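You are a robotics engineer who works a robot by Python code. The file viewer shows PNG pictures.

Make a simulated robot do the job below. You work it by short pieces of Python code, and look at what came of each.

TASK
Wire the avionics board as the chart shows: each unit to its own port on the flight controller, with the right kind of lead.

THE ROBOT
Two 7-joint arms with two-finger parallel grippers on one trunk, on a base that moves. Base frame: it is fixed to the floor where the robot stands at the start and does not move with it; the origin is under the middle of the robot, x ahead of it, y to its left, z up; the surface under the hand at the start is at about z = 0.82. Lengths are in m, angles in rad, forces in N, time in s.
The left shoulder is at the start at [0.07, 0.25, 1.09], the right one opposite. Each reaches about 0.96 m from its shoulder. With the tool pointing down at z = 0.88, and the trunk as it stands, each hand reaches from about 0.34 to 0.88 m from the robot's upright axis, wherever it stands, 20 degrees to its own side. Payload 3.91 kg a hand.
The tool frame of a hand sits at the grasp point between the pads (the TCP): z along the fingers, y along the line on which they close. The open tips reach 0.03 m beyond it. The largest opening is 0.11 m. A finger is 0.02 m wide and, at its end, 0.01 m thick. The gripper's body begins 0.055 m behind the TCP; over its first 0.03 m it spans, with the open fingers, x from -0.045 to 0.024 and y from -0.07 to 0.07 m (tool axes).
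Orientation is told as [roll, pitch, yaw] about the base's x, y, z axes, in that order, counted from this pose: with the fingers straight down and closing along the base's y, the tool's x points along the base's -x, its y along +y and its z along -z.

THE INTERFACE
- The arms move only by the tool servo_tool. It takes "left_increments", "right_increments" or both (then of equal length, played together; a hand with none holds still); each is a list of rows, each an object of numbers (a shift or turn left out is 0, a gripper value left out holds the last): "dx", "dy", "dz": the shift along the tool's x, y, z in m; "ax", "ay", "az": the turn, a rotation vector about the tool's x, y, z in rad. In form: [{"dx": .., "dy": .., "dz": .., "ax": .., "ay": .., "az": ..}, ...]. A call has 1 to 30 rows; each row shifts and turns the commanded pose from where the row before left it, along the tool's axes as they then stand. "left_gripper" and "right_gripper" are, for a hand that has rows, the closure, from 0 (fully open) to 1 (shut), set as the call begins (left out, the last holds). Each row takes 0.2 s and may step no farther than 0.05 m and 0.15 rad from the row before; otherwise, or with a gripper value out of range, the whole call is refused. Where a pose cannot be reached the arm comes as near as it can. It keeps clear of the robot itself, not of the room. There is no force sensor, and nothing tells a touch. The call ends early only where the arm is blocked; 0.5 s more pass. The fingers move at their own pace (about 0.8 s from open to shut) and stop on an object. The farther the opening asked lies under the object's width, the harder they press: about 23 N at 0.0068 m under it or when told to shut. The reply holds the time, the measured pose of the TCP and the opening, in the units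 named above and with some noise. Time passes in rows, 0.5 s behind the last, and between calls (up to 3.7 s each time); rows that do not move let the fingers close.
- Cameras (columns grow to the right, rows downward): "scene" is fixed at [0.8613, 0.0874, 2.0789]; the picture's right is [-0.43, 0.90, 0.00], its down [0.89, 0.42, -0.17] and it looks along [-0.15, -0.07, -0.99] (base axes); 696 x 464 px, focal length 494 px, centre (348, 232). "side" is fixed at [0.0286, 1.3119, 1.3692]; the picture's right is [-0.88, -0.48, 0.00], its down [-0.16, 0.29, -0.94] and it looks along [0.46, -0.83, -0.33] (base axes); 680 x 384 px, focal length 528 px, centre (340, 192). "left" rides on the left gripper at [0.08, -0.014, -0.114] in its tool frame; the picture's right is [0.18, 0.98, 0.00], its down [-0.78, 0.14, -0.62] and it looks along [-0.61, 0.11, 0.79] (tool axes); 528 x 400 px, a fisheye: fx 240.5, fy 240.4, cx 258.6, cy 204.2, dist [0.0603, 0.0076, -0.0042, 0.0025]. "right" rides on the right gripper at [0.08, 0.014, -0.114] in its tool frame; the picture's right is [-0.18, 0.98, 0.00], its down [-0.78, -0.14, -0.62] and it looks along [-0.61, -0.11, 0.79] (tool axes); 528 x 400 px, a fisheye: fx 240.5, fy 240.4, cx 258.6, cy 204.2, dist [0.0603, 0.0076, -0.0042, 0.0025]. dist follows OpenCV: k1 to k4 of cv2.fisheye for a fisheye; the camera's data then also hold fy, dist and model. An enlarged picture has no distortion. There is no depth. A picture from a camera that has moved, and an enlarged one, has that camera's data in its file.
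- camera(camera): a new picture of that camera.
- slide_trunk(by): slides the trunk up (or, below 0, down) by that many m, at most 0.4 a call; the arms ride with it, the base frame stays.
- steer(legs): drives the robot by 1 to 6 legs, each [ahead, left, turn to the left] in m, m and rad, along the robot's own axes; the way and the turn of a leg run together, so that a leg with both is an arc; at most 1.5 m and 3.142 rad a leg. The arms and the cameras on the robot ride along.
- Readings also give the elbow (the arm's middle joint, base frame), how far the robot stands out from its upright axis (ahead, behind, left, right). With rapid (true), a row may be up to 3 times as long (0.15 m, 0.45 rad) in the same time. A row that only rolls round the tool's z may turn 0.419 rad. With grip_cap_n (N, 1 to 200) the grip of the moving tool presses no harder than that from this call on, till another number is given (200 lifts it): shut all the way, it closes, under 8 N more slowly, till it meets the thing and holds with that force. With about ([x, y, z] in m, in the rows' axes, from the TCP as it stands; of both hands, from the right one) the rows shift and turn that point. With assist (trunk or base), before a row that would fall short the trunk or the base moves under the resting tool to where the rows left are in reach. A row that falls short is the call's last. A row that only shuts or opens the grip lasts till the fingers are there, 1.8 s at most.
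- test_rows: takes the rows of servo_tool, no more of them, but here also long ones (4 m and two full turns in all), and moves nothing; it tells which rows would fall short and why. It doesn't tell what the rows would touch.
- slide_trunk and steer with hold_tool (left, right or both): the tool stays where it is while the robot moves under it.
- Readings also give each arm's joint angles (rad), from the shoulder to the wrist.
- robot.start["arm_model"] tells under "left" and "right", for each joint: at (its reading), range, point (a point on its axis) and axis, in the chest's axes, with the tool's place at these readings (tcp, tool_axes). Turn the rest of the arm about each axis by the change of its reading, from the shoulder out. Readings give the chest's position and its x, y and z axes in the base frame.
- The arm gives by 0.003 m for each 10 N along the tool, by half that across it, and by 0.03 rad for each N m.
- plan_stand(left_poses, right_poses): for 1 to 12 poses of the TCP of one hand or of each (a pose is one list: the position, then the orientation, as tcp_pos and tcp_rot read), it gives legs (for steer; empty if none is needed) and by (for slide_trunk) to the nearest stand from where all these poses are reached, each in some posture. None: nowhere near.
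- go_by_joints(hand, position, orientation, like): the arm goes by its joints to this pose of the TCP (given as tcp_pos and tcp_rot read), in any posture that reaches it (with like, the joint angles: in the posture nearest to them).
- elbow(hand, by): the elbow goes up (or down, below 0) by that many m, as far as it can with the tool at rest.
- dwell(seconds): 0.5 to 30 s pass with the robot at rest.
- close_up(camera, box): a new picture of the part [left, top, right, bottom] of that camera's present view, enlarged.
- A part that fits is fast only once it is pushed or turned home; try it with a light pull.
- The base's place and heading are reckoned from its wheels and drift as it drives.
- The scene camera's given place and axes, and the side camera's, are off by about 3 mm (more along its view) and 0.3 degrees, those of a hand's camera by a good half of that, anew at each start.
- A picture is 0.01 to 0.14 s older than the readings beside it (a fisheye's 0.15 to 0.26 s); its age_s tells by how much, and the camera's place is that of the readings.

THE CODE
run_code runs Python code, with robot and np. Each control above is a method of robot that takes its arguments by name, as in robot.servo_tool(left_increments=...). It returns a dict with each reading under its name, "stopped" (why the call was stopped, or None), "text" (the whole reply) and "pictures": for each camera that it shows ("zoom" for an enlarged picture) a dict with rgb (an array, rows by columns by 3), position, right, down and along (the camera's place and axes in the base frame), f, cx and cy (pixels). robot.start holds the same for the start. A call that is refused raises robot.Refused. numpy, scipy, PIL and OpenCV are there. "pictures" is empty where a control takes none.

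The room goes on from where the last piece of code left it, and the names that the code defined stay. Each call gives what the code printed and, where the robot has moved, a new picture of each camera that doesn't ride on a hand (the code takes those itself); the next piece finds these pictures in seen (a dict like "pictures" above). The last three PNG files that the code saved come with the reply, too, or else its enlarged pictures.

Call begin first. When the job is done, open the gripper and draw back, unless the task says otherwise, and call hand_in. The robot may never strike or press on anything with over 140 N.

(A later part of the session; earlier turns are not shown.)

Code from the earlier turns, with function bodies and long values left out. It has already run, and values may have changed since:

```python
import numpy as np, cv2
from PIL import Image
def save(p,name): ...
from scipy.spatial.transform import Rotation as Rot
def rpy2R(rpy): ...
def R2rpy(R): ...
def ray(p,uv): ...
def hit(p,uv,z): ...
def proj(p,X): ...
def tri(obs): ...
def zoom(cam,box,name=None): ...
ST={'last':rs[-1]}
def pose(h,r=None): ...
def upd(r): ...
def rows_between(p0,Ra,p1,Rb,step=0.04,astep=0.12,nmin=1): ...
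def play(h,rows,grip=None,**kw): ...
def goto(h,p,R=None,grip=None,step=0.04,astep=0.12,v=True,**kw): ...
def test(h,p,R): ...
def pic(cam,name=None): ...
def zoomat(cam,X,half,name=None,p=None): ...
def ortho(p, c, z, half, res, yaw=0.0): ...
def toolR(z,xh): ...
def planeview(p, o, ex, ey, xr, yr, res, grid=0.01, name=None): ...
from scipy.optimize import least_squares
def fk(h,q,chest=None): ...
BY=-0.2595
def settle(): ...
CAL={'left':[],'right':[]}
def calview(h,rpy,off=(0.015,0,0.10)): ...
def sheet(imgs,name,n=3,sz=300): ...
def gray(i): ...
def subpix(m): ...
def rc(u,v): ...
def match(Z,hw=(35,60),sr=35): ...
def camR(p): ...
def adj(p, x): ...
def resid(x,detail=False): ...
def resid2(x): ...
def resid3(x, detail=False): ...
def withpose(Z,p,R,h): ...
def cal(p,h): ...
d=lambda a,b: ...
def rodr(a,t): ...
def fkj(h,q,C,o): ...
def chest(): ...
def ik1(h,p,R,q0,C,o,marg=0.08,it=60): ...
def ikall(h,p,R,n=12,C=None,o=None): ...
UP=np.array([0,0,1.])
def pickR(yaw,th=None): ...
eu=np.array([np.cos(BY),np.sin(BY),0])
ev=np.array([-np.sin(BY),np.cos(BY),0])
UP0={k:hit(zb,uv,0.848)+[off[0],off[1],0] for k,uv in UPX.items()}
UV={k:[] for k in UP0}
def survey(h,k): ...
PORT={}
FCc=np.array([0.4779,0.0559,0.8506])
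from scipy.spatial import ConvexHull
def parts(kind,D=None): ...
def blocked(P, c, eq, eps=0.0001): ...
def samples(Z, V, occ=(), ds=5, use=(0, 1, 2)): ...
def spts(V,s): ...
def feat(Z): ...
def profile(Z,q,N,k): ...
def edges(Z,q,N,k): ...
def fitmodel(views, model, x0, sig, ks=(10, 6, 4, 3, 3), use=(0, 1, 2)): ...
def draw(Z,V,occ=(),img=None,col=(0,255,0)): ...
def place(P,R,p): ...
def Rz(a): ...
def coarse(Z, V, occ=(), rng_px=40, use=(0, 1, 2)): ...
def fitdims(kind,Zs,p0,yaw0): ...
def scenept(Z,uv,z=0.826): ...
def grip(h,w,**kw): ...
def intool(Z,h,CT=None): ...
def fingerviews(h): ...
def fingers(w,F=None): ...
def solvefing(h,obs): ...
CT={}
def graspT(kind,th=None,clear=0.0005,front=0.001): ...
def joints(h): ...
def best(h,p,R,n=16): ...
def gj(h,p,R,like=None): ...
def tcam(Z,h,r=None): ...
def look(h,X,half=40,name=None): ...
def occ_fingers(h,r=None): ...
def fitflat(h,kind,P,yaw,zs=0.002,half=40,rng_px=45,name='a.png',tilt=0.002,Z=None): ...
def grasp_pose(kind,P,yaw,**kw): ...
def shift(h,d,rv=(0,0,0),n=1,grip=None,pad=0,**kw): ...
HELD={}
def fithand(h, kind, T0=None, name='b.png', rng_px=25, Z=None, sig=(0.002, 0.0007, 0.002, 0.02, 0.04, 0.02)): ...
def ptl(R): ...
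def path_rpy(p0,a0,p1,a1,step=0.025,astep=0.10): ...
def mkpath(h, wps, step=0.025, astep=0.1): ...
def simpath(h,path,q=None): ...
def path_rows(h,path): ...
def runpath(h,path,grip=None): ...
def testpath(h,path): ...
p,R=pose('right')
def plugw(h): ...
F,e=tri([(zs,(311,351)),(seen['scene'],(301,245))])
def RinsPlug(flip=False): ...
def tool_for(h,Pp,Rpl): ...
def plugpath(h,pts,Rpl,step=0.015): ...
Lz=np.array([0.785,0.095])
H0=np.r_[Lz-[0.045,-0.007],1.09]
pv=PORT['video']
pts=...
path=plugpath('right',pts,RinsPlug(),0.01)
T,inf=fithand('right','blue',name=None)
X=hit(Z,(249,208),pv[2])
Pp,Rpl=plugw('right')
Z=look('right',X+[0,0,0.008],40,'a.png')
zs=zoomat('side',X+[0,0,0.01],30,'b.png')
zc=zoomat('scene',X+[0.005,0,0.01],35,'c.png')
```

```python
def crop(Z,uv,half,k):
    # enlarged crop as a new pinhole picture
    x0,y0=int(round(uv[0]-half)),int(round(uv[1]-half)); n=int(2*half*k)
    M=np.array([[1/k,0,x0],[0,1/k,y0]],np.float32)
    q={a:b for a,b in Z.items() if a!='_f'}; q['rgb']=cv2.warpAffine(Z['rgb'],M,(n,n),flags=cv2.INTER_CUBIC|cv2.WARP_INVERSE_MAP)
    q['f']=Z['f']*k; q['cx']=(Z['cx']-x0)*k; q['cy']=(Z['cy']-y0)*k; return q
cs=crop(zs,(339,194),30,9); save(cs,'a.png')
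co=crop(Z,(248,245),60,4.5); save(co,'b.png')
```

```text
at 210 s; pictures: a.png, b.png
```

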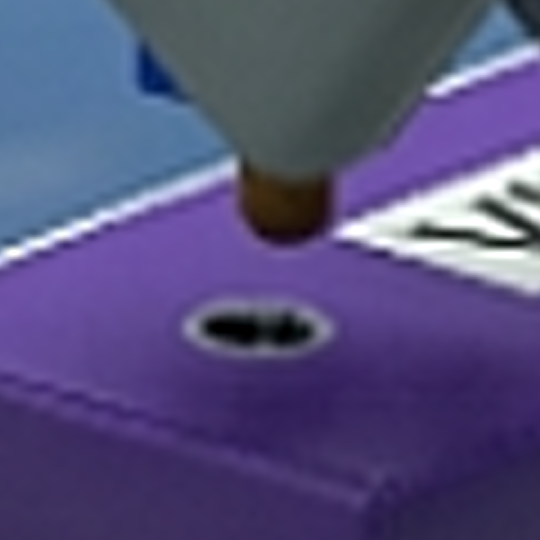

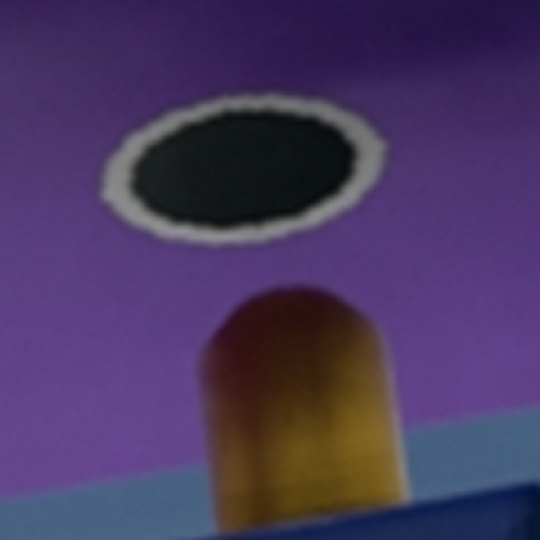

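```python
A,ea=tri([(cs,(259,328)),(co,(244,169.5))]); B,eb=tri([(cs,(287,234)),(co,(297,312))])
def uvw(d): return np.round(1000*np.array([d@eu,d@ev,d[2]]),2)
print('tri offset nose-port',uvw(B-A),ea,eb)
def fithand(h,kind,T0=None,name='b.png',rng_px=25,Z=None,sig=(.002,.0007,.0001,.01,.01,.02),b=None):
    if T0 is None:
        Rg,tg=graspT(kind); tg=tg.copy(); tg[2]=b if b is not None else tg[2]-0.0005; T0=(Rg.T,-Rg.T@tg)
    Rp,tp=T0; PT=parts(kind); w=ST['last'][h+'_width']
    if Z is None:
        L=intool(pic(h),h,CT); Z=zoomat(h,tp-0.005*Rp[:,0],40,None,L)
    Z=intool(Z,h,CT); occ=[ConvexHull(v).equations for v in fingers(w+0.0012)]
    sh,sc=coarse(Z,place(PT,Rp,tp),occ,rng_px,use=(0,1)); o,d=ray(Z,proj(Z,tp)+sh); t1=o+d*((tp-o)@Rp[:,2])/(d@Rp[:,2])
    def T(x): return Rp@Rot.from_rotvec(x[3:]).as_matrix(), t1+Rp[:,0]*x[0]+Rp[:,1]*x[1]+d*x[2]
    x,inf=fitmodel([(Z,occ)],lambda x,i:place(PT,*T(x)),np.zeros(6),sig,ks=(6,4,3,3),use=(0,1))
    if name: Image.fromarray(draw(Z,place(PT,*T(x)),occ)).save(name)
    Rn,tn=T(x); Rg,tg=graspT(kind)
    inf['tcp_in_plug']=np.round(-Rg@tn*1000,2).tolist(); inf['rot']=np.round(Rot.from_matrix(Rg@Rn).as_rotvec(),3).tolist()
    return (Rn,tn),inf
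T,inf=fithand('right','blue',b=0.0208,Z=Z,name='a.png'); print(inf); HELD['right']['T']=T
Pp,Rpl=plugw('right'); tip=Pp+Rpl[:,0]*0.0079
for z in (0.849,0.850,0.851): print(z,uvw(tip-hit(co,(244,169.5),z)))
print(proj(co,tip))
```

```text
tri offset nose-port [-2.41  1.14  5.83] [array([15.7, 38.8]), array([14., 80.])] [array([14.8, 40. ]), array([12.9, 83. ])]
{'n': 79, 'inl': 0.91, 'med': 0.39, 'tcp_in_plug': [-31.11, -0.05, 20.81], 'rot': [0.004, -0.001, 0.017]}
0.849 [-6.25  1.26  8.28]
0.85 [-4.55  1.08  7.28]
0.851 [-2.85  0.9   6.28]
[286.3818 324.455 ]
at 210 s; pictures: a.png
```

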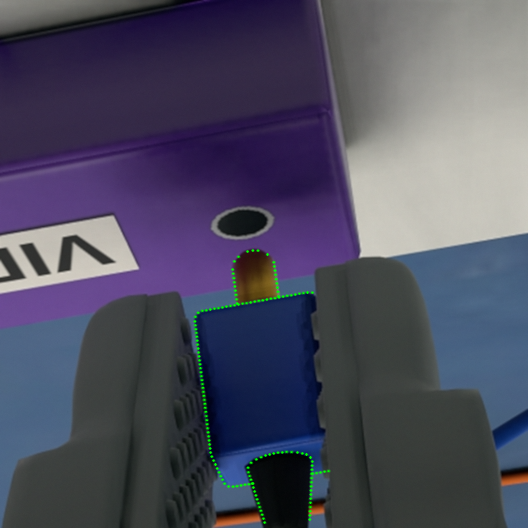

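```python
shift('right',0.0024*eu-0.0011*ev-[0,0,0.0035],pad=2)
def two():
    global Z,zs,cs,co
    Z=look('right',X+[0,0,0.008],40); zs=zoomat('side',X+[0,0,0.01],30)
    cs=crop(zs,(339,194),30,9); co=crop(Z,proj(Z,plugw('right')[0]+[0,0,-0.008]),60,4.5)
    Image.fromarray(np.hstack([cs['rgb'],co['rgb']])).save('a.png')
two(); print(pose('right')[0])
```

```text
[ 0.5683 -0.0038  0.8913]
at 211 s; pictures: scene, side, a.png
```

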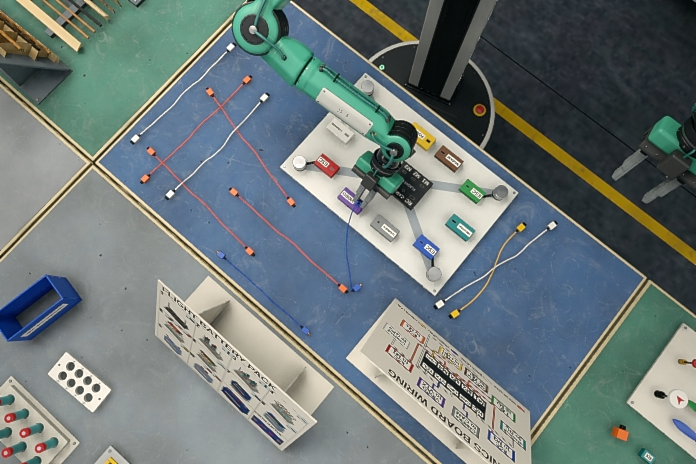

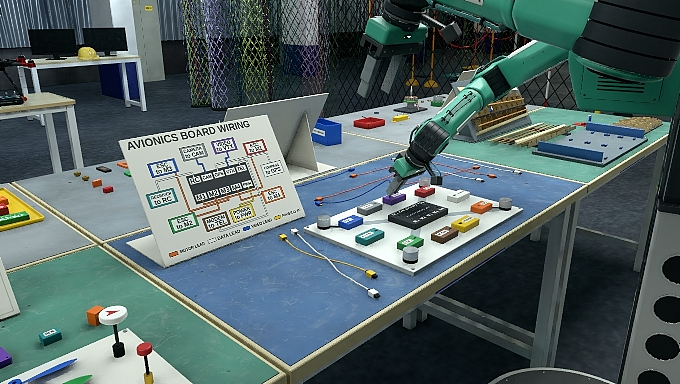

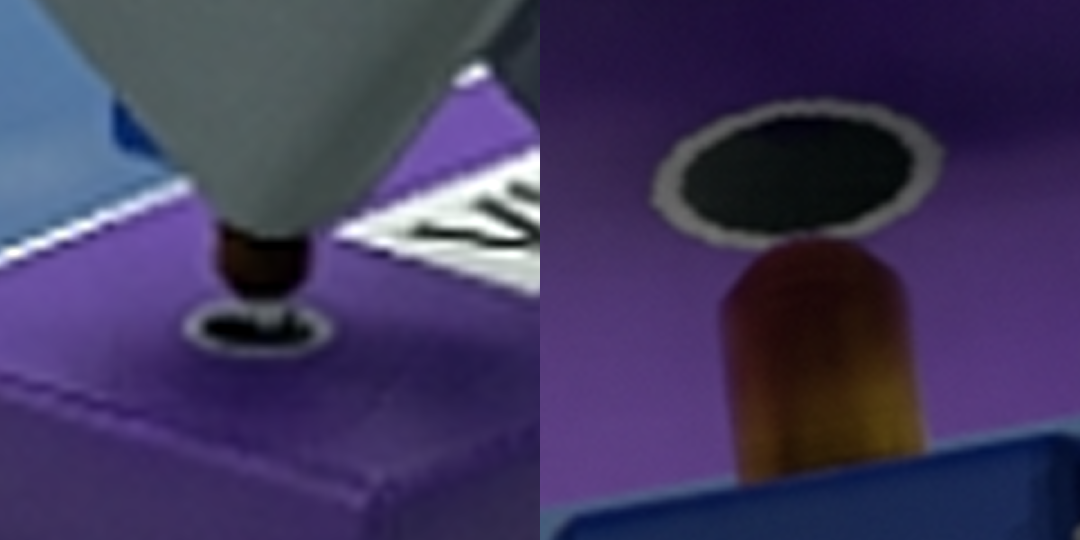

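```python
A,ea=tri([(cs,(259,328)),(co,(258,175))]); B,eb=tri([(cs,(264,289)),(co,(272,264))]); d=B-A; print(uvw(d))
ims=[]
def snap():
    Z=look('right',X+[0,0,0.008],40); ims.append(crop(Z,(255,290),130,1.5)['rgb']); print(pose('right')[0],ST['last']['right_tcp_rot'],ST['last']['right_width'])
shift('right',[-d[0],-d[1],-d[2]+0.0005],pad=2); snap()
for i in range(3):
    shift('right',[0,0,-0.002],n=2,pad=1); snap()
sheet(ims,'a.png',2,390)
```

```text
[-0.09  0.05  2.35]
[ 0.5689 -0.0021  0.8908] [0.006, -0.619, -0.273] 0.0129
[ 0.5674 -0.0033  0.8886] [0.01, -0.622, -0.278] 0.0129
[ 0.5687 -0.0036  0.8867] [0.01, -0.622, -0.278] 0.0129
[ 0.5687 -0.0041  0.8853] [0.01, -0.624, -0.277] 0.0129
at 213 s; pictures: scene, side, a.png
```

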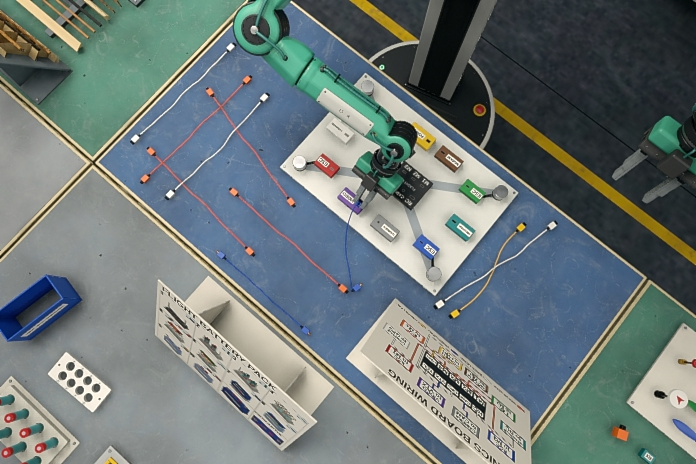

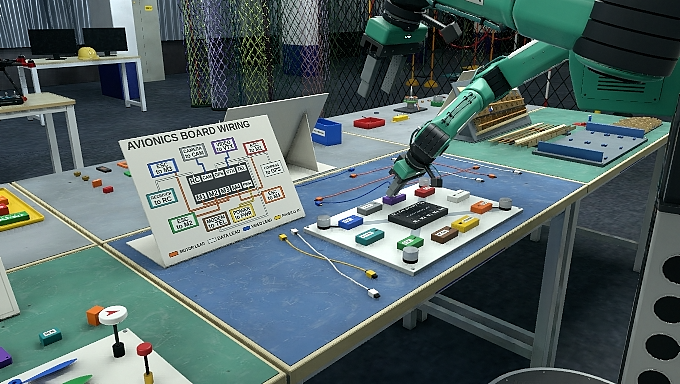

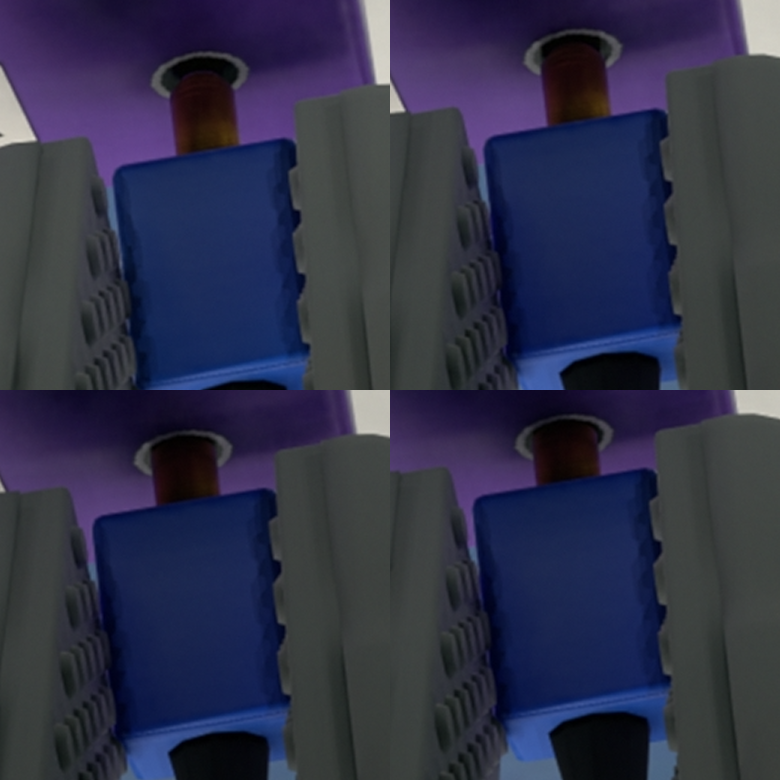

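```python
ims=[]
def snap():
    Z=look('right',plugw('right')[0]+[0,0,0.003],40); ims.append(crop(Z,(264,264),130,1.5)['rgb']); print(pose('right')[0],ST['last']['right_tcp_rot'],ST['last']['right_width'])
for i in range(4):
    shift('right',[0,0,-0.0015],n=2,pad=1); snap()
sheet(ims,'a.png',2,390)
zs=zoomat('side',X+[0,0,0.01],30); save(crop(zs,(339,184),50,5),'b.png')
```

```text
[ 0.5688 -0.004   0.8848] [0.008, -0.624, -0.277] 0.0129
[ 0.5686 -0.0028  0.8839] [0.008, -0.622, -0.277] 0.0129
[ 0.568  -0.0034  0.8823] [0.016, -0.622, -0.283] 0.0129
[ 0.5685 -0.0041  0.8806] [0.013, -0.623, -0.282] 0.0129
at 216 s; pictures: scene, side, a.png, b.png
```

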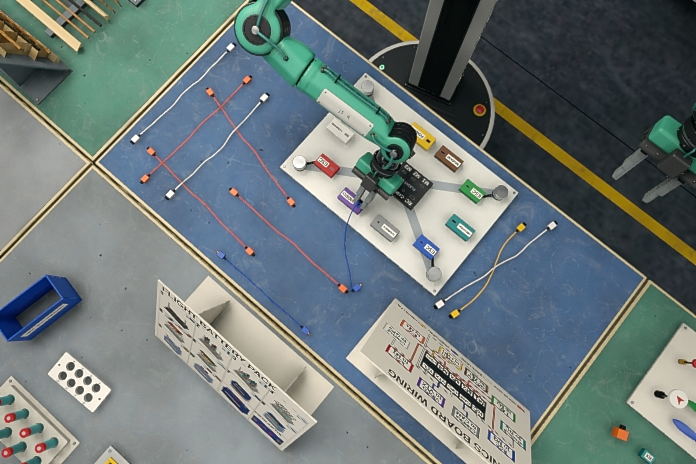

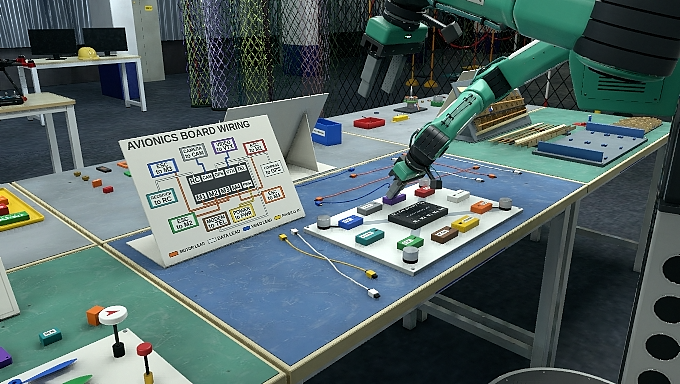

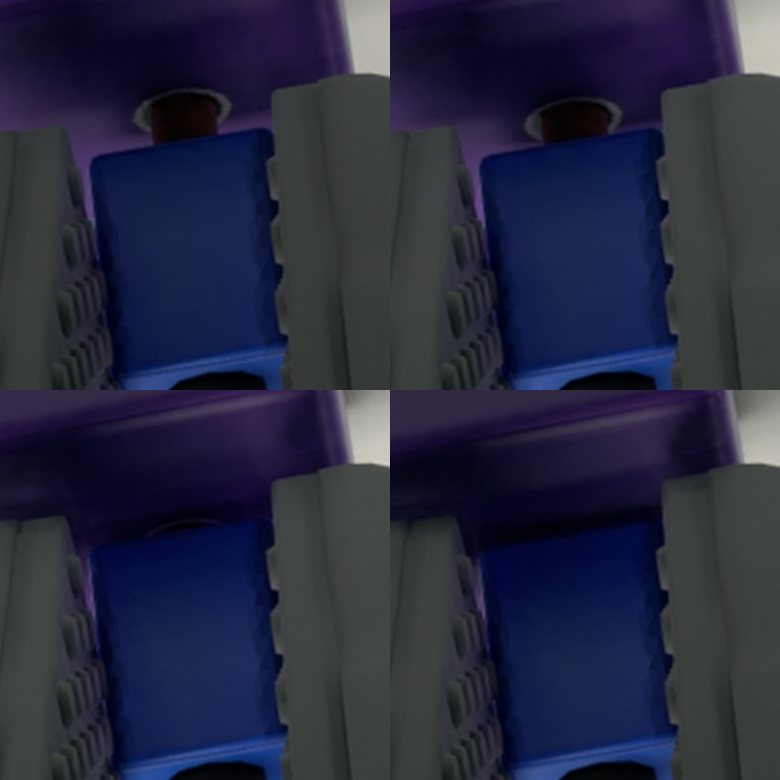

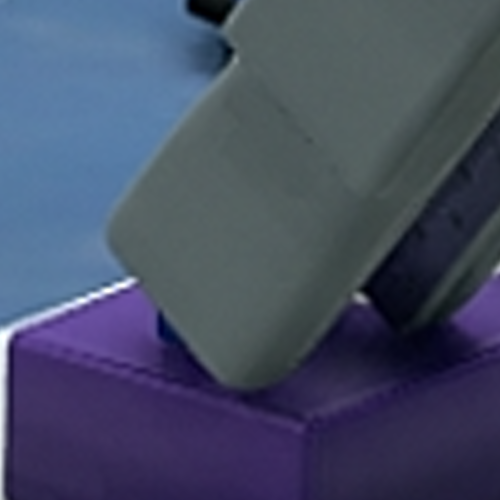

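```python
ims=[]
def snap(half=130):
    Z=look('right',plugw('right')[0]+[0,0,0.003],40); ims.append(crop(Z,(264,230),200,1.0)['rgb']); print(pose('right')[0],ST['last']['right_tcp_rot'],ST['last']['right_width'])
for dz in (-0.0015,-0.0015,0.003,0.001,0.001,0.001):
    shift('right',[0,0,dz],n=2,pad=1); snap()
sheet(ims,'a.png',3,400)
T2,inf=fithand('right','blue',b=0.0208,name=None); print(inf)
```

```text
[ 0.5684 -0.0041  0.8805] [0.013, -0.627, -0.282] 0.0129
[ 0.5683 -0.0041  0.8804] [0.015, -0.627, -0.282] 0.0129
[ 0.5684 -0.0041  0.8805] [0.014, -0.623, -0.283] 0.0129
[ 0.5685 -0.0042  0.8806] [0.012, -0.62, -0.282] 0.0129
[ 0.5685 -0.0042  0.8806] [0.012, -0.62, -0.282] 0.0129
[ 0.5686 -0.0042  0.8806] [0.015, -0.617, -0.28] 0.0129
{'n': 81, 'inl': 0.64, 'med': 0.46, 'tcp_in_plug': [-30.79, 0.04, 20.8], 'rot': [0.0, -0.0, 0.012]}
at 221 s; pictures: scene, side, a.png
```

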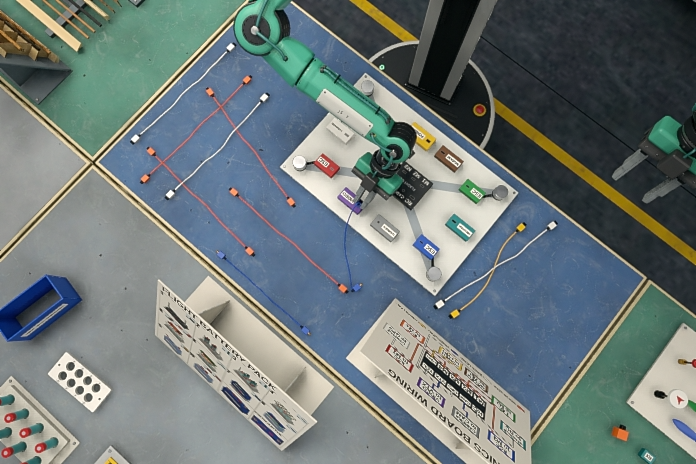

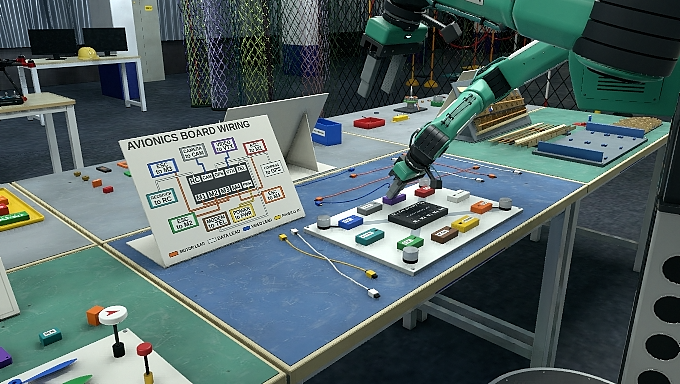

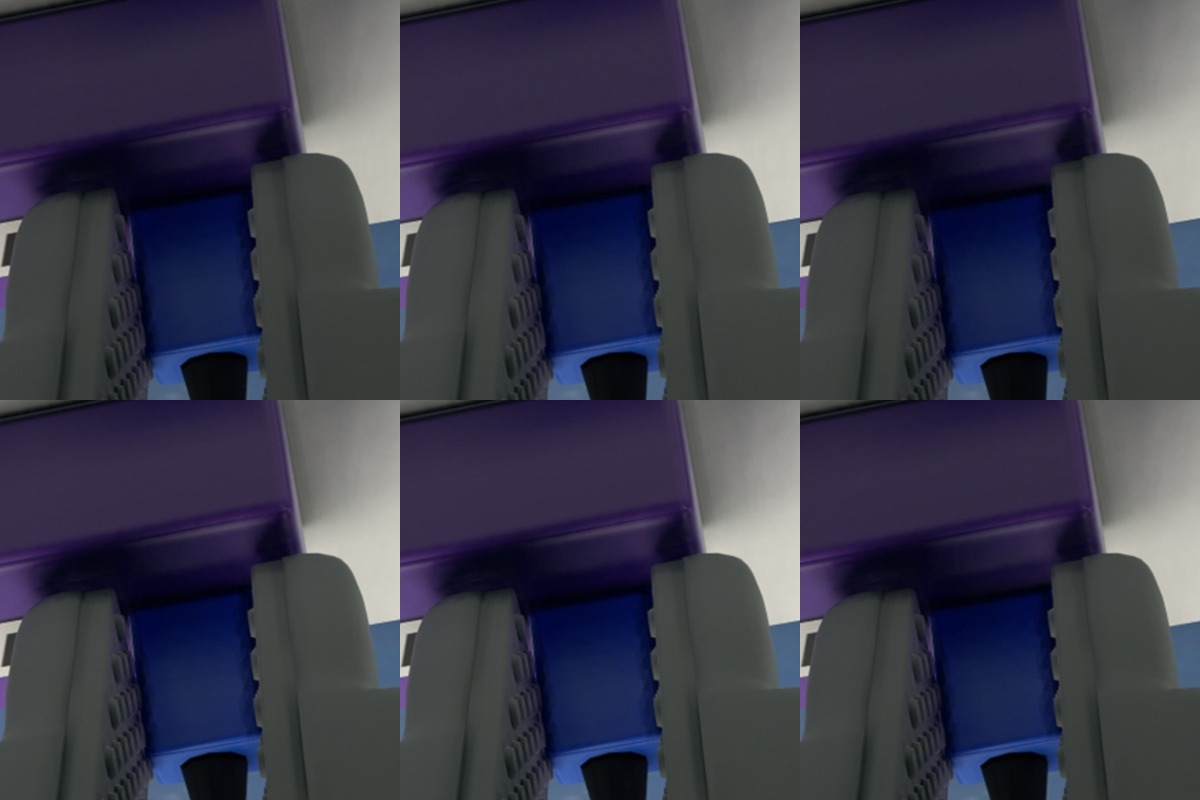

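```python
ims=[]
for dz in (0.001,0.001,0.0005):
    shift('right',[0,0,dz],n=2,pad=1); snap()
sheet(ims,'a.png',3,400)
```

```text
[ 0.5686 -0.0043  0.8807] [0.015, -0.615, -0.28] 0.0129
[ 0.5687 -0.0043  0.8808] [0.014, -0.613, -0.28] 0.0129
[ 0.5688 -0.0044  0.8809] [0.013, -0.61, -0.28] 0.0129
at 223 s; pictures: scene, side, a.png
```

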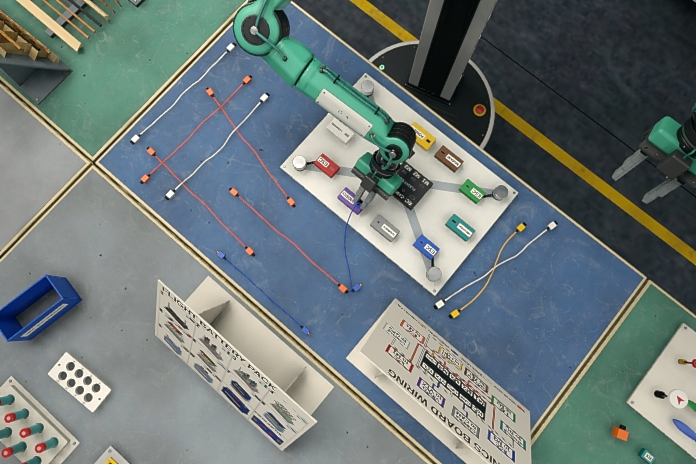

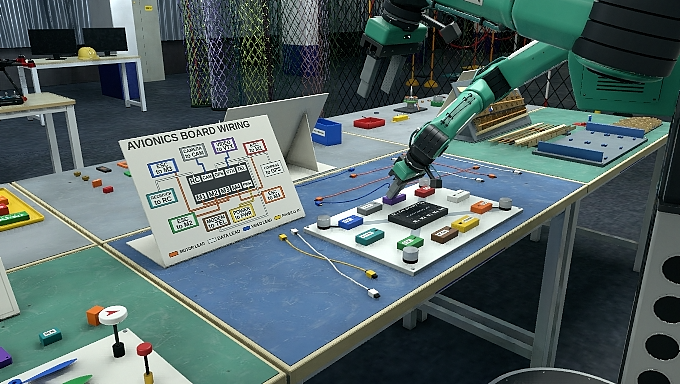

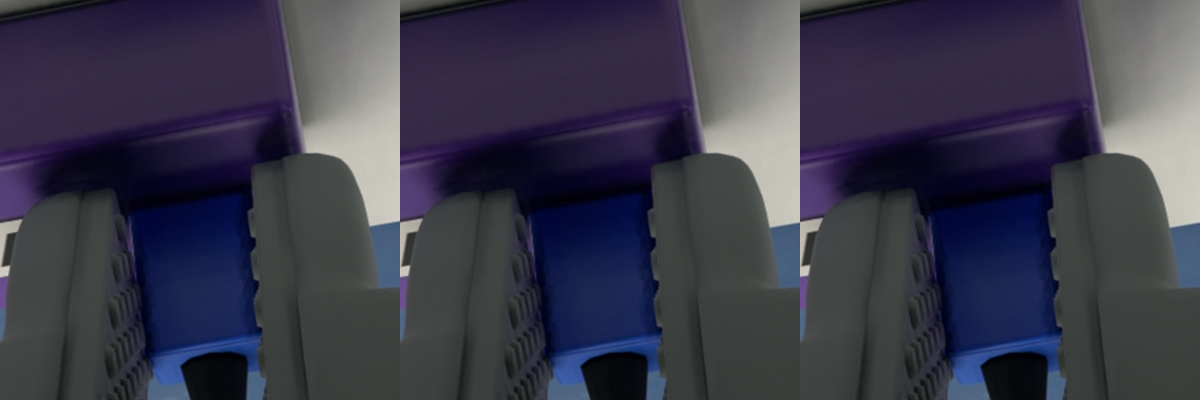

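```python
shift('right',[0,0,-0.002],n=2,pad=1)
p0,_=pose('right'); r=grip('right',0.021); p,R=pose('right'); print(r['right_width'],(p-p0)*1000)
shift('right',-R[:,2]*0.02+[0,0,0.005],n=3,pad=1)
Z=look('right',X+[0,0,0.01],50,'a.png')
shift('right',-R[:,2]*0.06+[0,0,0.03],n=4,pad=1)
zoomat('side',X+[0.05,0.03,0.01],40,'b.png'); zoomat('scene',X+[0.1,0.04,0.0],55,'c.png');
```

```text
0.0209 [-0.3 -1.3  0.8]
at 226 s; pictures: scene, side, a.png, b.png, c.png
```

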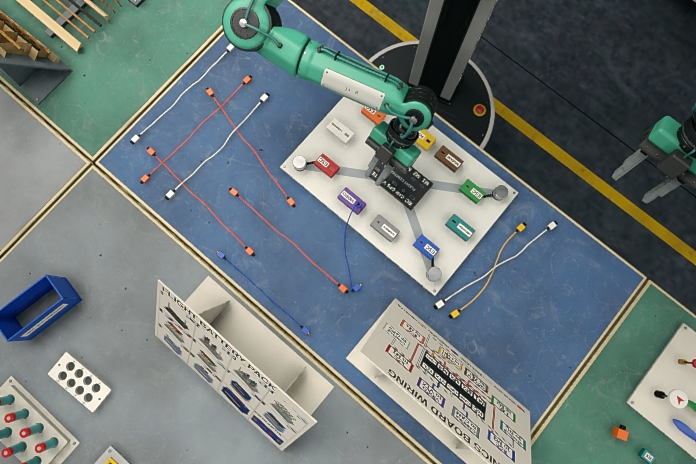

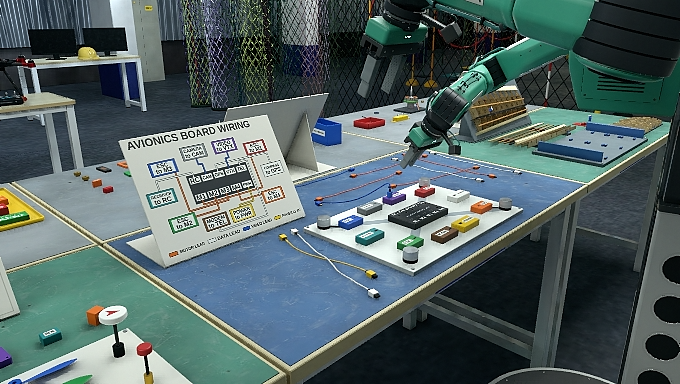

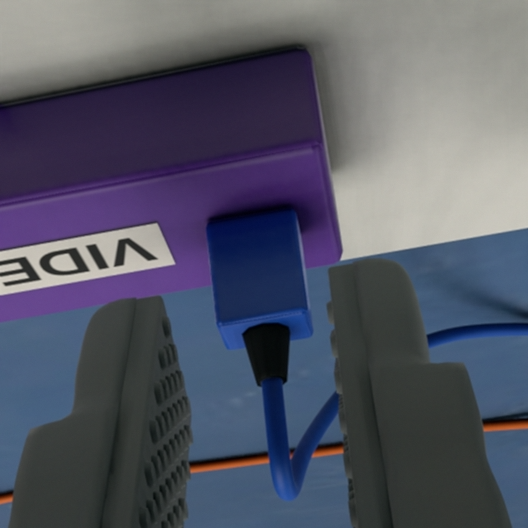

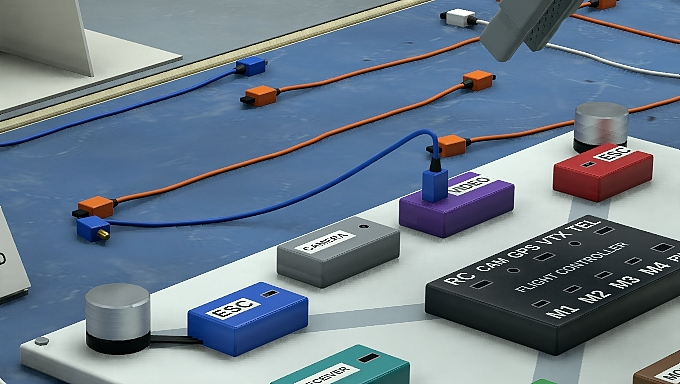

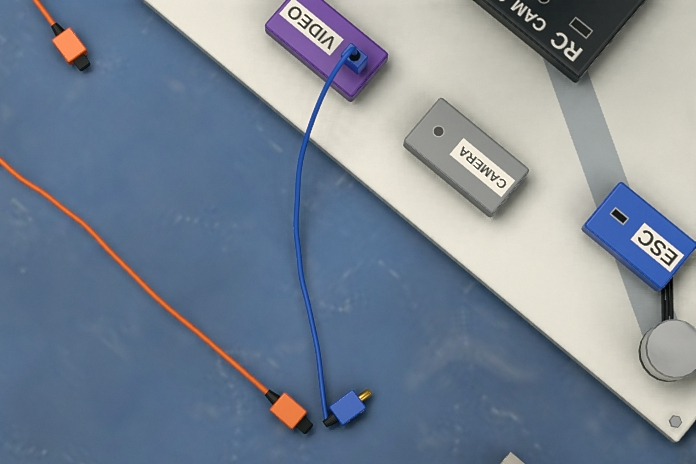

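```python
goto('right',[0.50,-0.1,1.08],rpy2R([0,-0.3,BY]),grip=1-0.035/0.11); goto('right',[0.55,-0.40,1.1],rpy2R([0,-0.2,0]))
settle(); S=pic('scene')
ZB=0.8503
SZ={k:zoomat('scene',PORT[k]+[0.007,0,0],38,None,S) for k in list(UP0)+['GPS']}
RIM={'orange':(.0107,.0057),'white':(.0138,.0068),'yellow':(.0127,.0087),'blue':(.0076,.0076)}
KIND=dict(RC='white',CAM='blue',GPS='white',VTX='blue',TEL='white',M1='orange',M2='orange',M3='orange',M4='orange',PWR='yellow',blueESC='orange',redESC='orange',greenESC='orange',orangeESC='orange',camera='blue',video='blue',compass='white',receiver='white',modem='white',power='yellow')
FCP=['RC','CAM','GPS','VTX','TEL','M1','M2','M3','M4','PWR']
RB=np.stack([eu,ev,UP],1)
def rim(kind,g=0.0,t=0.0008):
    out=[]
    for ins in (0,t):
        a,b=RIM[kind][1]/2-ins+g,RIM[kind][0]/2-ins+g
        pl=[(a*np.cos(x),b*np.sin(x)) for x in np.linspace(0,2*np.pi,14,endpoint=False)] if kind=='blue' else [(a,b),(a,-b),(-a,-b),(-a,b)]
        out.append(np.array([(x,y,z) for x,y in pl for z in (0,1e-5)]))
    return out
def fitrim(Z,kind,X,occ=(),rng_px=25,k0=3):
    V=place(rim(kind),RB,X); sh,sc=coarse(Z,V,occ,rng_px); X1=hit(Z,proj(Z,X)+sh,X[2])
    x,inf=fitmodel([(Z,occ)],lambda x,i:place(rim(kind,x[2],0.0008+x[3]),RB,X1+[x[0],x[1],0]),np.zeros(4),[.001,.001,.0002,.0002],ks=(k0,2,2))
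    inf['g']=np.round(x[2:]*1000,2).tolist()
    return X1+[x[0],x[1],0],inf
REF={}
# controller: ports in the left hand's first calibration view
Zf=cal(CAL['left'][0]['Z'],'left'); Zf2=crop(Zf,(264,264),264,2)
obs=[]
for k in FCP:
    Xp,inf=fitrim(Zf2,KIND[k],np.r_[PORT[k][:2],ZB],rng_px=12); obs.append(Xp); print(k,uvw(Xp-FCc),inf)
obs=np.array(obs); uvn=np.array([[(PORT[k]-FCc)@eu,(PORT[k]-FCc)@ev,1] for k in FCP])
Af=np.linalg.lstsq(uvn,obs,rcond=None)[0]; print(Af,np.linalg.norm(Af[:2],axis=1),np.arctan2(Af[0,1],Af[0,0]),np.arctan2(Af[1,1],Af[1,0])-np.pi/2,np.round((uvn@Af-obs)*1000,2).T)
```

```text
right at [ 0.4998 -0.0992  1.0807] err mm [-0.2  0.8  0.7] rot err [ 0.007  0.002 -0.002] w 0.0349
right at [ 0.5488 -0.4005  1.102 ] err mm [-1.2 -0.5  2. ] rot err [-0.    -0.004 -0.004] w 0.0349
RC [20.2  57.94 -0.3 ] {'n': 56, 'inl': 1.0, 'med': 0.3, 'g': [0.08, 0.39]}
CAM [20.12 28.82 -0.3 ] {'n': 14, 'inl': 1.0, 'med': 0.14, 'g': [0.15, 0.0]}
GPS [20.1  -0.39 -0.3 ] {'n': 62, 'inl': 1.0, 'med': 0.25, 'g': [0.07, 0.28]}
VTX [ 20.01 -29.54  -0.3 ] {'n': 20, 'inl': 1.0, 'med': 0.18, 'g': [0.1, 0.11]}
TEL [ 19.96 -58.73  -0.3 ] {'n': 75, 'inl': 1.0, 'med': 0.2, 'g': [0.12, -0.7]}
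M1 [-20.06  58.05  -0.3 ] {'n': 54, 'inl': 1.0, 'med': 0.21, 'g': [0.08, 0.35]}
M2 [-20.14  28.91  -0.3 ] {'n': 54, 'inl': 1.0, 'med': 0.18, 'g': [0.07, 0.31]}
M3 [-20.18  -0.25  -0.3 ] {'n': 56, 'inl': 1.0, 'med': 0.2, 'g': [0.08, 0.27]}
M4 [-20.24 -29.43  -0.3 ] {'n': 60, 'inl': 1.0, 'med': 0.1, 'g': [0.07, 0.16]}
PWR [-20.33 -58.6   -0.3 ] {'n': 85, 'inl': 1.0, 'med': 0.16, 'g': [0.08, 0.05]}
[[ 0.9722 -0.2611  0.    ]
 [ 0.2601  0.9715 -0.    ]
 [ 0.4778  0.0556  0.8503]] [1.0067 1.0057] -0.2623360321018353 -0.2615806982294182 [[ 0.01  0.01 -0.02  0.01  0.   -0.    0.01 -0.01 -0.01  0.01]
 [ 0.02 -0.04  0.01 -0.01  0.02  0.02 -0.01 -0.01 -0.    0.  ]
 [ 0.    0.    0.    0.    0.    0.    0.    0.    0.    0.  ]]
at 231 s; pictures: scene, side, 537_zoom.png, 538_zoom.png, 539_zoom.png
```

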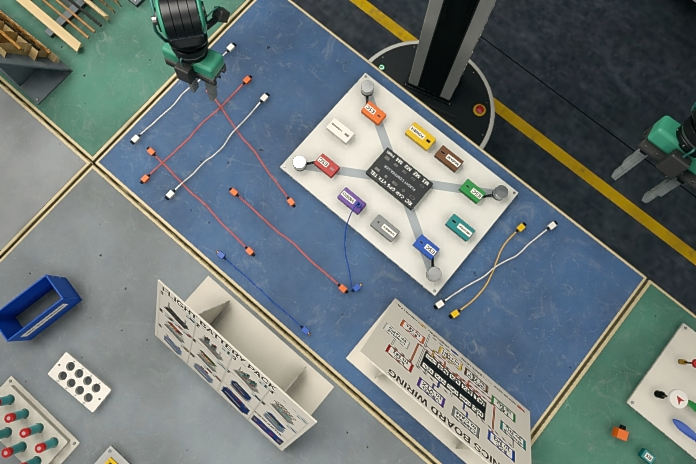

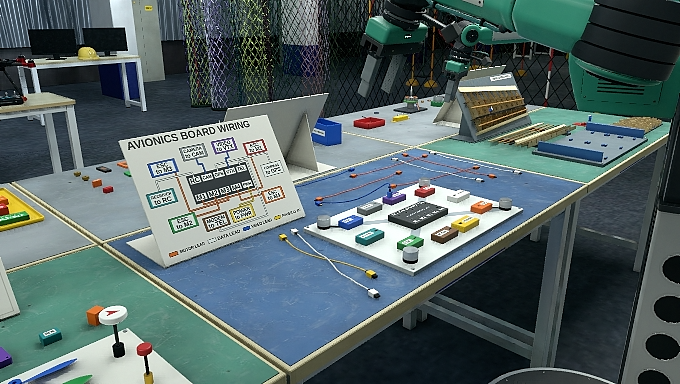

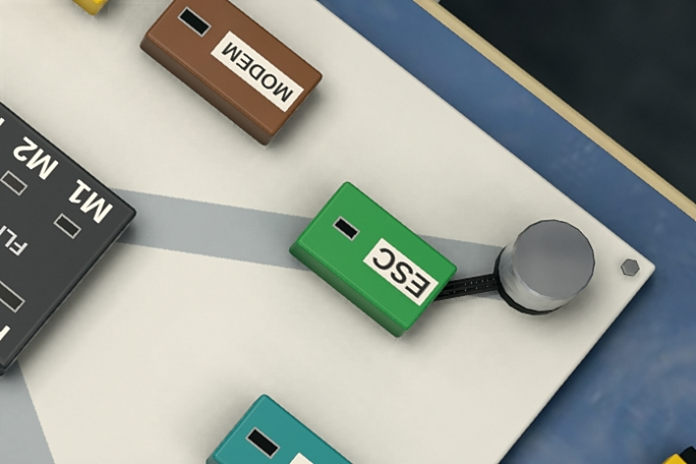

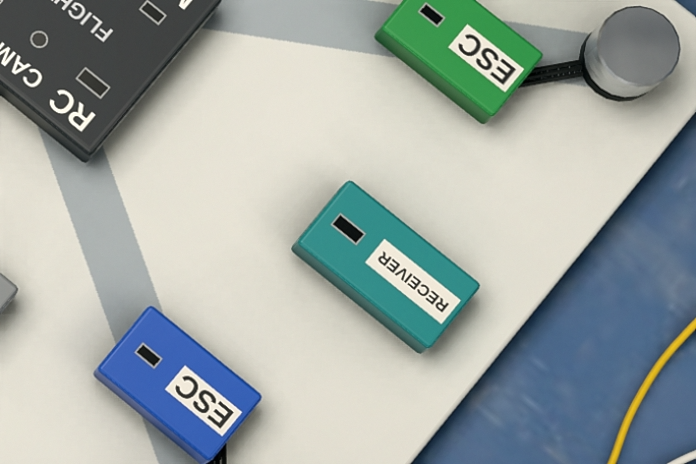

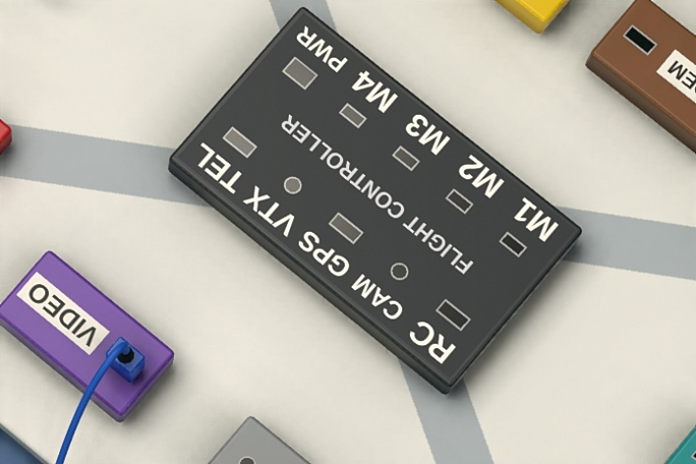

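```python
BY=-0.2618; eu=np.array([np.cos(BY),np.sin(BY),0]); ev=np.array([-np.sin(BY),np.cos(BY),0]); RB=np.stack([eu,ev,UP],1)
PR=0.00015
def patch(Z,O,Eu,Ev,c,hs):
    nu,nv=int(round(hs[0]/PR)),int(round(hs[1]/PR))
    U,V=np.meshgrid(c[0]+np.arange(-nu,nu+1)*PR,c[1]+np.arange(-nv,nv+1)*PR,indexing='ij')
    uv=proj(Z,O+U[...,None]*Eu+V[...,None]*Ev).astype(np.float32); H,W=Z['rgb'].shape[:2]
    inside=(uv[...,0].min()>=0)and(uv[...,1].min()>=0)and(uv[...,0].max()<W)and(uv[...,1].max()<H)
    if '_g' not in Z: Z['_g']=gray(Z['rgb'])
    return cv2.remap(Z['_g'],uv[...,0],uv[...,1],cv2.INTER_CUBIC,borderMode=cv2.BORDER_REPLICATE),inside
def findpatch(Z,O,c,hs,t,sr):
    s,_=patch(Z,O,eu,ev,c,(hs[0]+round(sr[0]/PR)*PR,hs[1]+round(sr[1]/PR)*PR))
    m=cv2.matchTemplate(s,t,cv2.TM_CCOEFF_NORMED); x,y,mx=subpix(m)
    return np.array([c[0]+(y-(m.shape[0]-1)/2)*PR,c[1]+(x-(m.shape[1]-1)/2)*PR]),mx
hsF=(0.0075,0.012); hsU=(0.009,0.0075)
REF['FC']=dict(O=FCc*[1,1,0]+[0,0,ZB],pat=[(c,hsF,patch(Zf,Af[2],Af[0],Af[1],c,hsF)[0]) for c in [(u,v) for u in (0.034,-0.034) for v in (-0.058,-0.029,0,0.029,0.058)]+[(0,v) for v in (-0.036,-0.012,0.012,0.036)]],
               ports={k:(round((PORT[k]-FCc)@eu/0.02)*0.02,round((PORT[k]-FCc)@ev/0.029)*0.029) for k in FCP})
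# scale of the scene camera's plane view
O=REF['FC']['O']+[0.007,-0.001,0]; a=[];b=[]
for c,hs,t in REF['FC']['pat']:
    m,mx=findpatch(SZ['GPS'],O,c,hs,t,(0.004,0.004)); a.append([c[0],c[1],1]); b.append(m)
As=np.linalg.lstsq(np.array(a),np.array(b),rcond=None)[0]; print(As,np.abs(np.array(a)@As-b).max()); sS=As[1,1]
SG=dict(blueESC=1,camera=1,video=-1,redESC=-1,compass=-1,orangeESC=-1,power=-1,modem=1,greenESC=1,receiver=1)
for k in SG:
    Zu={a:b for a,b in UV[k][0].items() if a[0]!='_'}; Zu2=crop(Zu,proj(Zu,PORT[k]),100,2)
    Xr,inf=fitrim(Zu2,KIND[k],np.r_[PORT[k][:2],ZB],rng_px=20)
    end=0.0445 if 'ESC' in k else 0.0645 if k=='power' else 0.0545
    cs_=[(0,SG[k]*v) for v in np.linspace(0.019,end-0.006,3 if 'ESC' in k else 4)]
    O=np.r_[PORT[k][:2],ZB]+[0.007,-0.001,0]; a=[];b=[]
    for c,hs in [((0,0),(0.006,0.009))]+[(c,hsU) for c in cs_]:
        m,mx=findpatch(SZ[k],O,c,hs,patch(Zu,Xr,eu,ev,c,hs)[0],(0.004,0.004))
        if mx>0.7: a.append(c[1]); b.append(m)
    b=np.array(b); sl=np.polyfit(a,b[:,1],1); sc=sl[0]/sS; ro=np.polyfit(a,b[:,0],1)[0]
    print(k,inf,len(a),'true/ref scale %.4f'%sc,'res',np.round((np.polyval(sl,a)-b[:,1])*1000,2),'skew %.4f'%ro, 'at',np.round(np.array([(O-REF['FC']['O']-[0.007,-0.001,0])@eu+b[0,0]-As[2,0],(O-REF['FC']['O']-[0.007,-0.001,0])@ev+sl[1]-As[2,1]])/sS*1000,1))
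    REF[k]=dict(O=np.r_[PORT[k][:2],ZB],pat=[(c,hsU,patch(Zu,Xr,eu/sc,ev/sc,c,hsU)[0]) for c in cs_],ports={k:(0,0)},sc=sc)
```

```text
[[ 0.9996  0.0029]
 [-0.0037  1.0012]
 [-0.001  -0.0011]] 3.306264060119052e-05
blueESC {'n': 80, 'inl': 1.0, 'med': 0.08, 'g': [-0.02, 0.15]} 4 true/ref scale 0.9999 res [-0.01  0.01  0.01 -0.01] skew -0.0012 at [ 93.9 148.1]
camera {'n': 42, 'inl': 1.0, 'med': 0.22, 'g': [-0.12, -0.03]} 5 true/ref scale 0.9995 res [-0.    0.    0.01 -0.   -0.  ] skew -0.0016 at [124.2  33.3]
video {'n': 42, 'inl': 1.0, 'med': 0.19, 'g': [-0.01, 0.01]} 4 true/ref scale 0.9941 res [-0.01  0.    0.01 -0.01] skew -0.0024 at [124.6 -32.6]
redESC {'n': 81, 'inl': 1.0, 'med': 0.1, 'g': [0.03, 0.07]} 4 true/ref scale 0.9929 res [ 0.01 -0.02 -0.01  0.02] skew -0.0059 at [  95.  -147.6]
compass {'n': 104, 'inl': 0.98, 'med': 0.2, 'g': [-0.05, 0.05]} 5 true/ref scale 0.9943 res [ 0.05 -0.06 -0.03  0.02  0.03] skew -0.0072 at [   0.3 -177.8]
orangeESC {'n': 80, 'inl': 1.0, 'med': 0.13, 'g': [0.01, 0.09]} 4 true/ref scale 0.9927 res [ 0.02 -0.04 -0.01  0.02] skew -0.0082 at [ -94.5 -148. ]
power {'n': 110, 'inl': 1.0, 'med': 0.34, 'g': [0.03, 0.03]} 5 true/ref scale 0.9938 res [ 0.05 -0.06 -0.02  0.    0.03] skew -0.0064 at [-125.1   -6. ]
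modem {'n': 106, 'inl': 1.0, 'med': 0.16, 'g': [-0.07, 0.11]} 5 true/ref scale 0.9959 res [-0.01  0.01  0.01 -0.   -0.01] skew -0.0023 at [-125.    42.5]
greenESC {'n': 80, 'inl': 1.0, 'med': 0.12, 'g': [-0.03, 0.14]} 4 true/ref scale 0.9972 res [-0.01  0.01  0.01 -0.01] skew 0.0001 at [-95.5 147.4]
receiver {'n': 103, 'inl': 1.0, 'med': 0.18, 'g': [-0.09, 0.13]} 5 true/ref scale 0.9981 res [-0.01  0.01  0.01 -0.   -0.01] skew -0.0008 at [ -1.  177.6]
at 231 s; pictures: none, as the robot has not moved
```

```python
def held_occ(h):
    occ=occ_fingers(h)
    if HELD.get(h):
        Pp,Rpl=plugw(h); occ=occ+[ConvexHull(v).equations for v in place(parts(HELD[h]['kind']),Rpl,Pp)]
    return occ
DONE=set(['video']); BD={'left':np.zeros(3),'right':np.zeros(3)}
def locate(h,k,name=None,verbose=False):
    ref=REF['FC' if k in FCP else k]; pc=np.array(ref['ports'][k]); occ=held_occ(h)
    d=BD[h].copy(); rv=np.zeros(3); Xp=ref['O']+eu*pc[0]+ev*pc[1]
    L=tcam(pic(h),h)
    if k in FCP: cen=[(Xp,42),(ref['O']+0.045*ev-0.005*eu,70),(ref['O']-0.045*ev-0.005*eu,70)]
    else: cen=[(Xp,42),(Xp+SG[k]*0.035*ev,48)]
    Zs=[tcam(zoomat(h,c+d,hf,None,L),h) for c,hf in cen]; cp=np.array(Zs[0]['position'])
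    def W(c,d,rv): return Xp+d+Rot.from_rotvec(rv).as_matrix()@(eu*(c[0]-pc[0])+ev*(c[1]-pc[1]))
    def free(c,hs,O):
        P=np.array([O+eu*(c[0]+a*hs[0])+ev*(c[1]+b*hs[1]) for a in(-.8,0,.8) for b in (-.8,0,.8)])
        return not any(blocked(P,cp,e,0).any() for e in occ)
    for it in range(2):
        O=ref['O']+d; obs=[]
        for c,hs,t in ref['pat']:
            if not free(c,hs,O): continue
            for Z in Zs[1:]+Zs[:1]:
                if patch(Z,O,eu,ev,c,hs)[1]:
                    m,mx=findpatch(Z,O,c,hs,t,(0.007,0.004) if it==0 else (0.0015,0.0015))
                    if mx>0.8: obs.append((Z,c,proj(Z,O+eu*m[0]+ev*m[1]),1.0))
                    break
        if it==0 and not obs: print('no patches'); 
        if it==0 and obs:
            sh=np.median([hit(Z,uv,O[2])-W(c,d,rv) for Z,c,uv,w in obs],0)
        else: sh=np.zeros(3)
        Xr,inf=fitrim(Zs[0],KIND[k],W(pc,d,rv)+sh,occ,rng_px=(8 if obs else 30))
        rimok=inf['inl']>0.6 and inf['n']>10
        if rimok: obs.append((Zs[0],pc,proj(Zs[0],Xr),1.0))
        def f(y):
            e=np.array([(proj(Z,W(c,y[:3]*1e-3,y[3:]*1e-3))-uv)/Z['f']*0.165/0.00004*w for Z,c,uv,w in obs]).ravel()
            return np.r_[np.sign(e)*1.5*np.sqrt(np.log1p((e/1.5)**2)),y[:2]/5,y[2]/2,y[3:5]/4,y[5]/10]
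        y0=np.r_[(d+sh)*1e3,rv*1e3]
        def f0(y): return np.r_[np.array([(proj(Z,W(c,y[:3]*1e-3,y[3:]*1e-3))-uv)/Z['f']*0.165/0.0001 for Z,c,uv,w in obs]).ravel(),y[:2]/5,y[2]/2,y[3:5]/4,y[5]/10]
        y0=least_squares(f0,y0,loss='soft_l1').x
        s=least_squares(f,y0); d=s.x[:3]*1e-3; rv=s.x[3:]*1e-3
    cov=np.linalg.inv(s.jac.T@s.jac); su=np.sqrt(eu@cov[:3,:3]@eu)
    res=np.array([(proj(Z,W(c,d,rv))-uv)/Z['f']*165 for Z,c,uv,w in obs])
    BD[h]=d.copy(); X=Xp+d
    info='n=%d rim=%s res=%.2f su=%.2f d=%s rv=%s'%(len(obs),rimok,np.abs(res).max(),su,uvw(d),np.round(rv,3))
    img=draw(Zs[0],place(rim(KIND[k]),RB,X),occ,col=(255,0,0))
    if HELD.get(h):
        Pp,Rpl=plugw(h); img=draw(Zs[0],place(parts(HELD[h]['kind']),Rpl,Pp),occ_fingers(h),img)
    if name: Image.fromarray(img).save(name)
    LOC.update(img=img,Zs=Zs,su=su,n=len(obs),rim=rimok,res=np.abs(res).max())
    return X,rv,info
LOC={}; HELD['right']=None
def sceneplug(Z,nose,boot,z=0.826):
    a=scenept(Z,nose,z); b=scenept(Z,boot,z); n=(a-b)/np.linalg.norm(a-b)
    return (a+b)/2+0.009*n,np.arctan2(n[1],n[0])
zc=zoomat('scene',[0.79,0.08,0.826],38,'a.png')
```

```text
at 231 s; pictures: a.png
```

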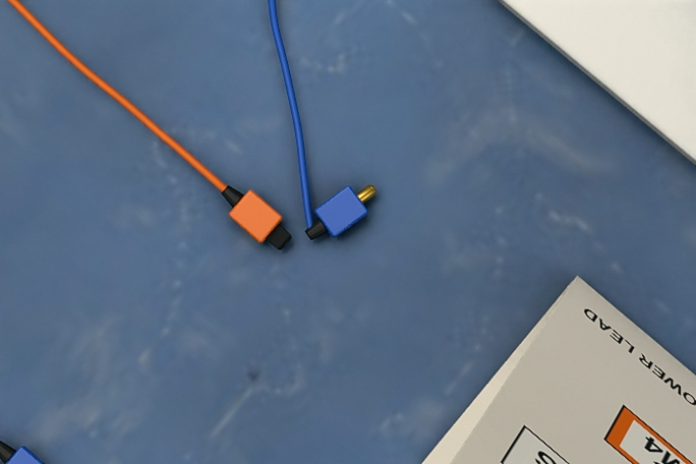

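```python
S=pic('scene'); SD=pic('side')
za=zoom('scene',[140,250,560,464],'a.png'); zb=zoom('side',[105,80,345,275],'b.png')
```

```text
at 231 s; pictures: a.png, b.png
```

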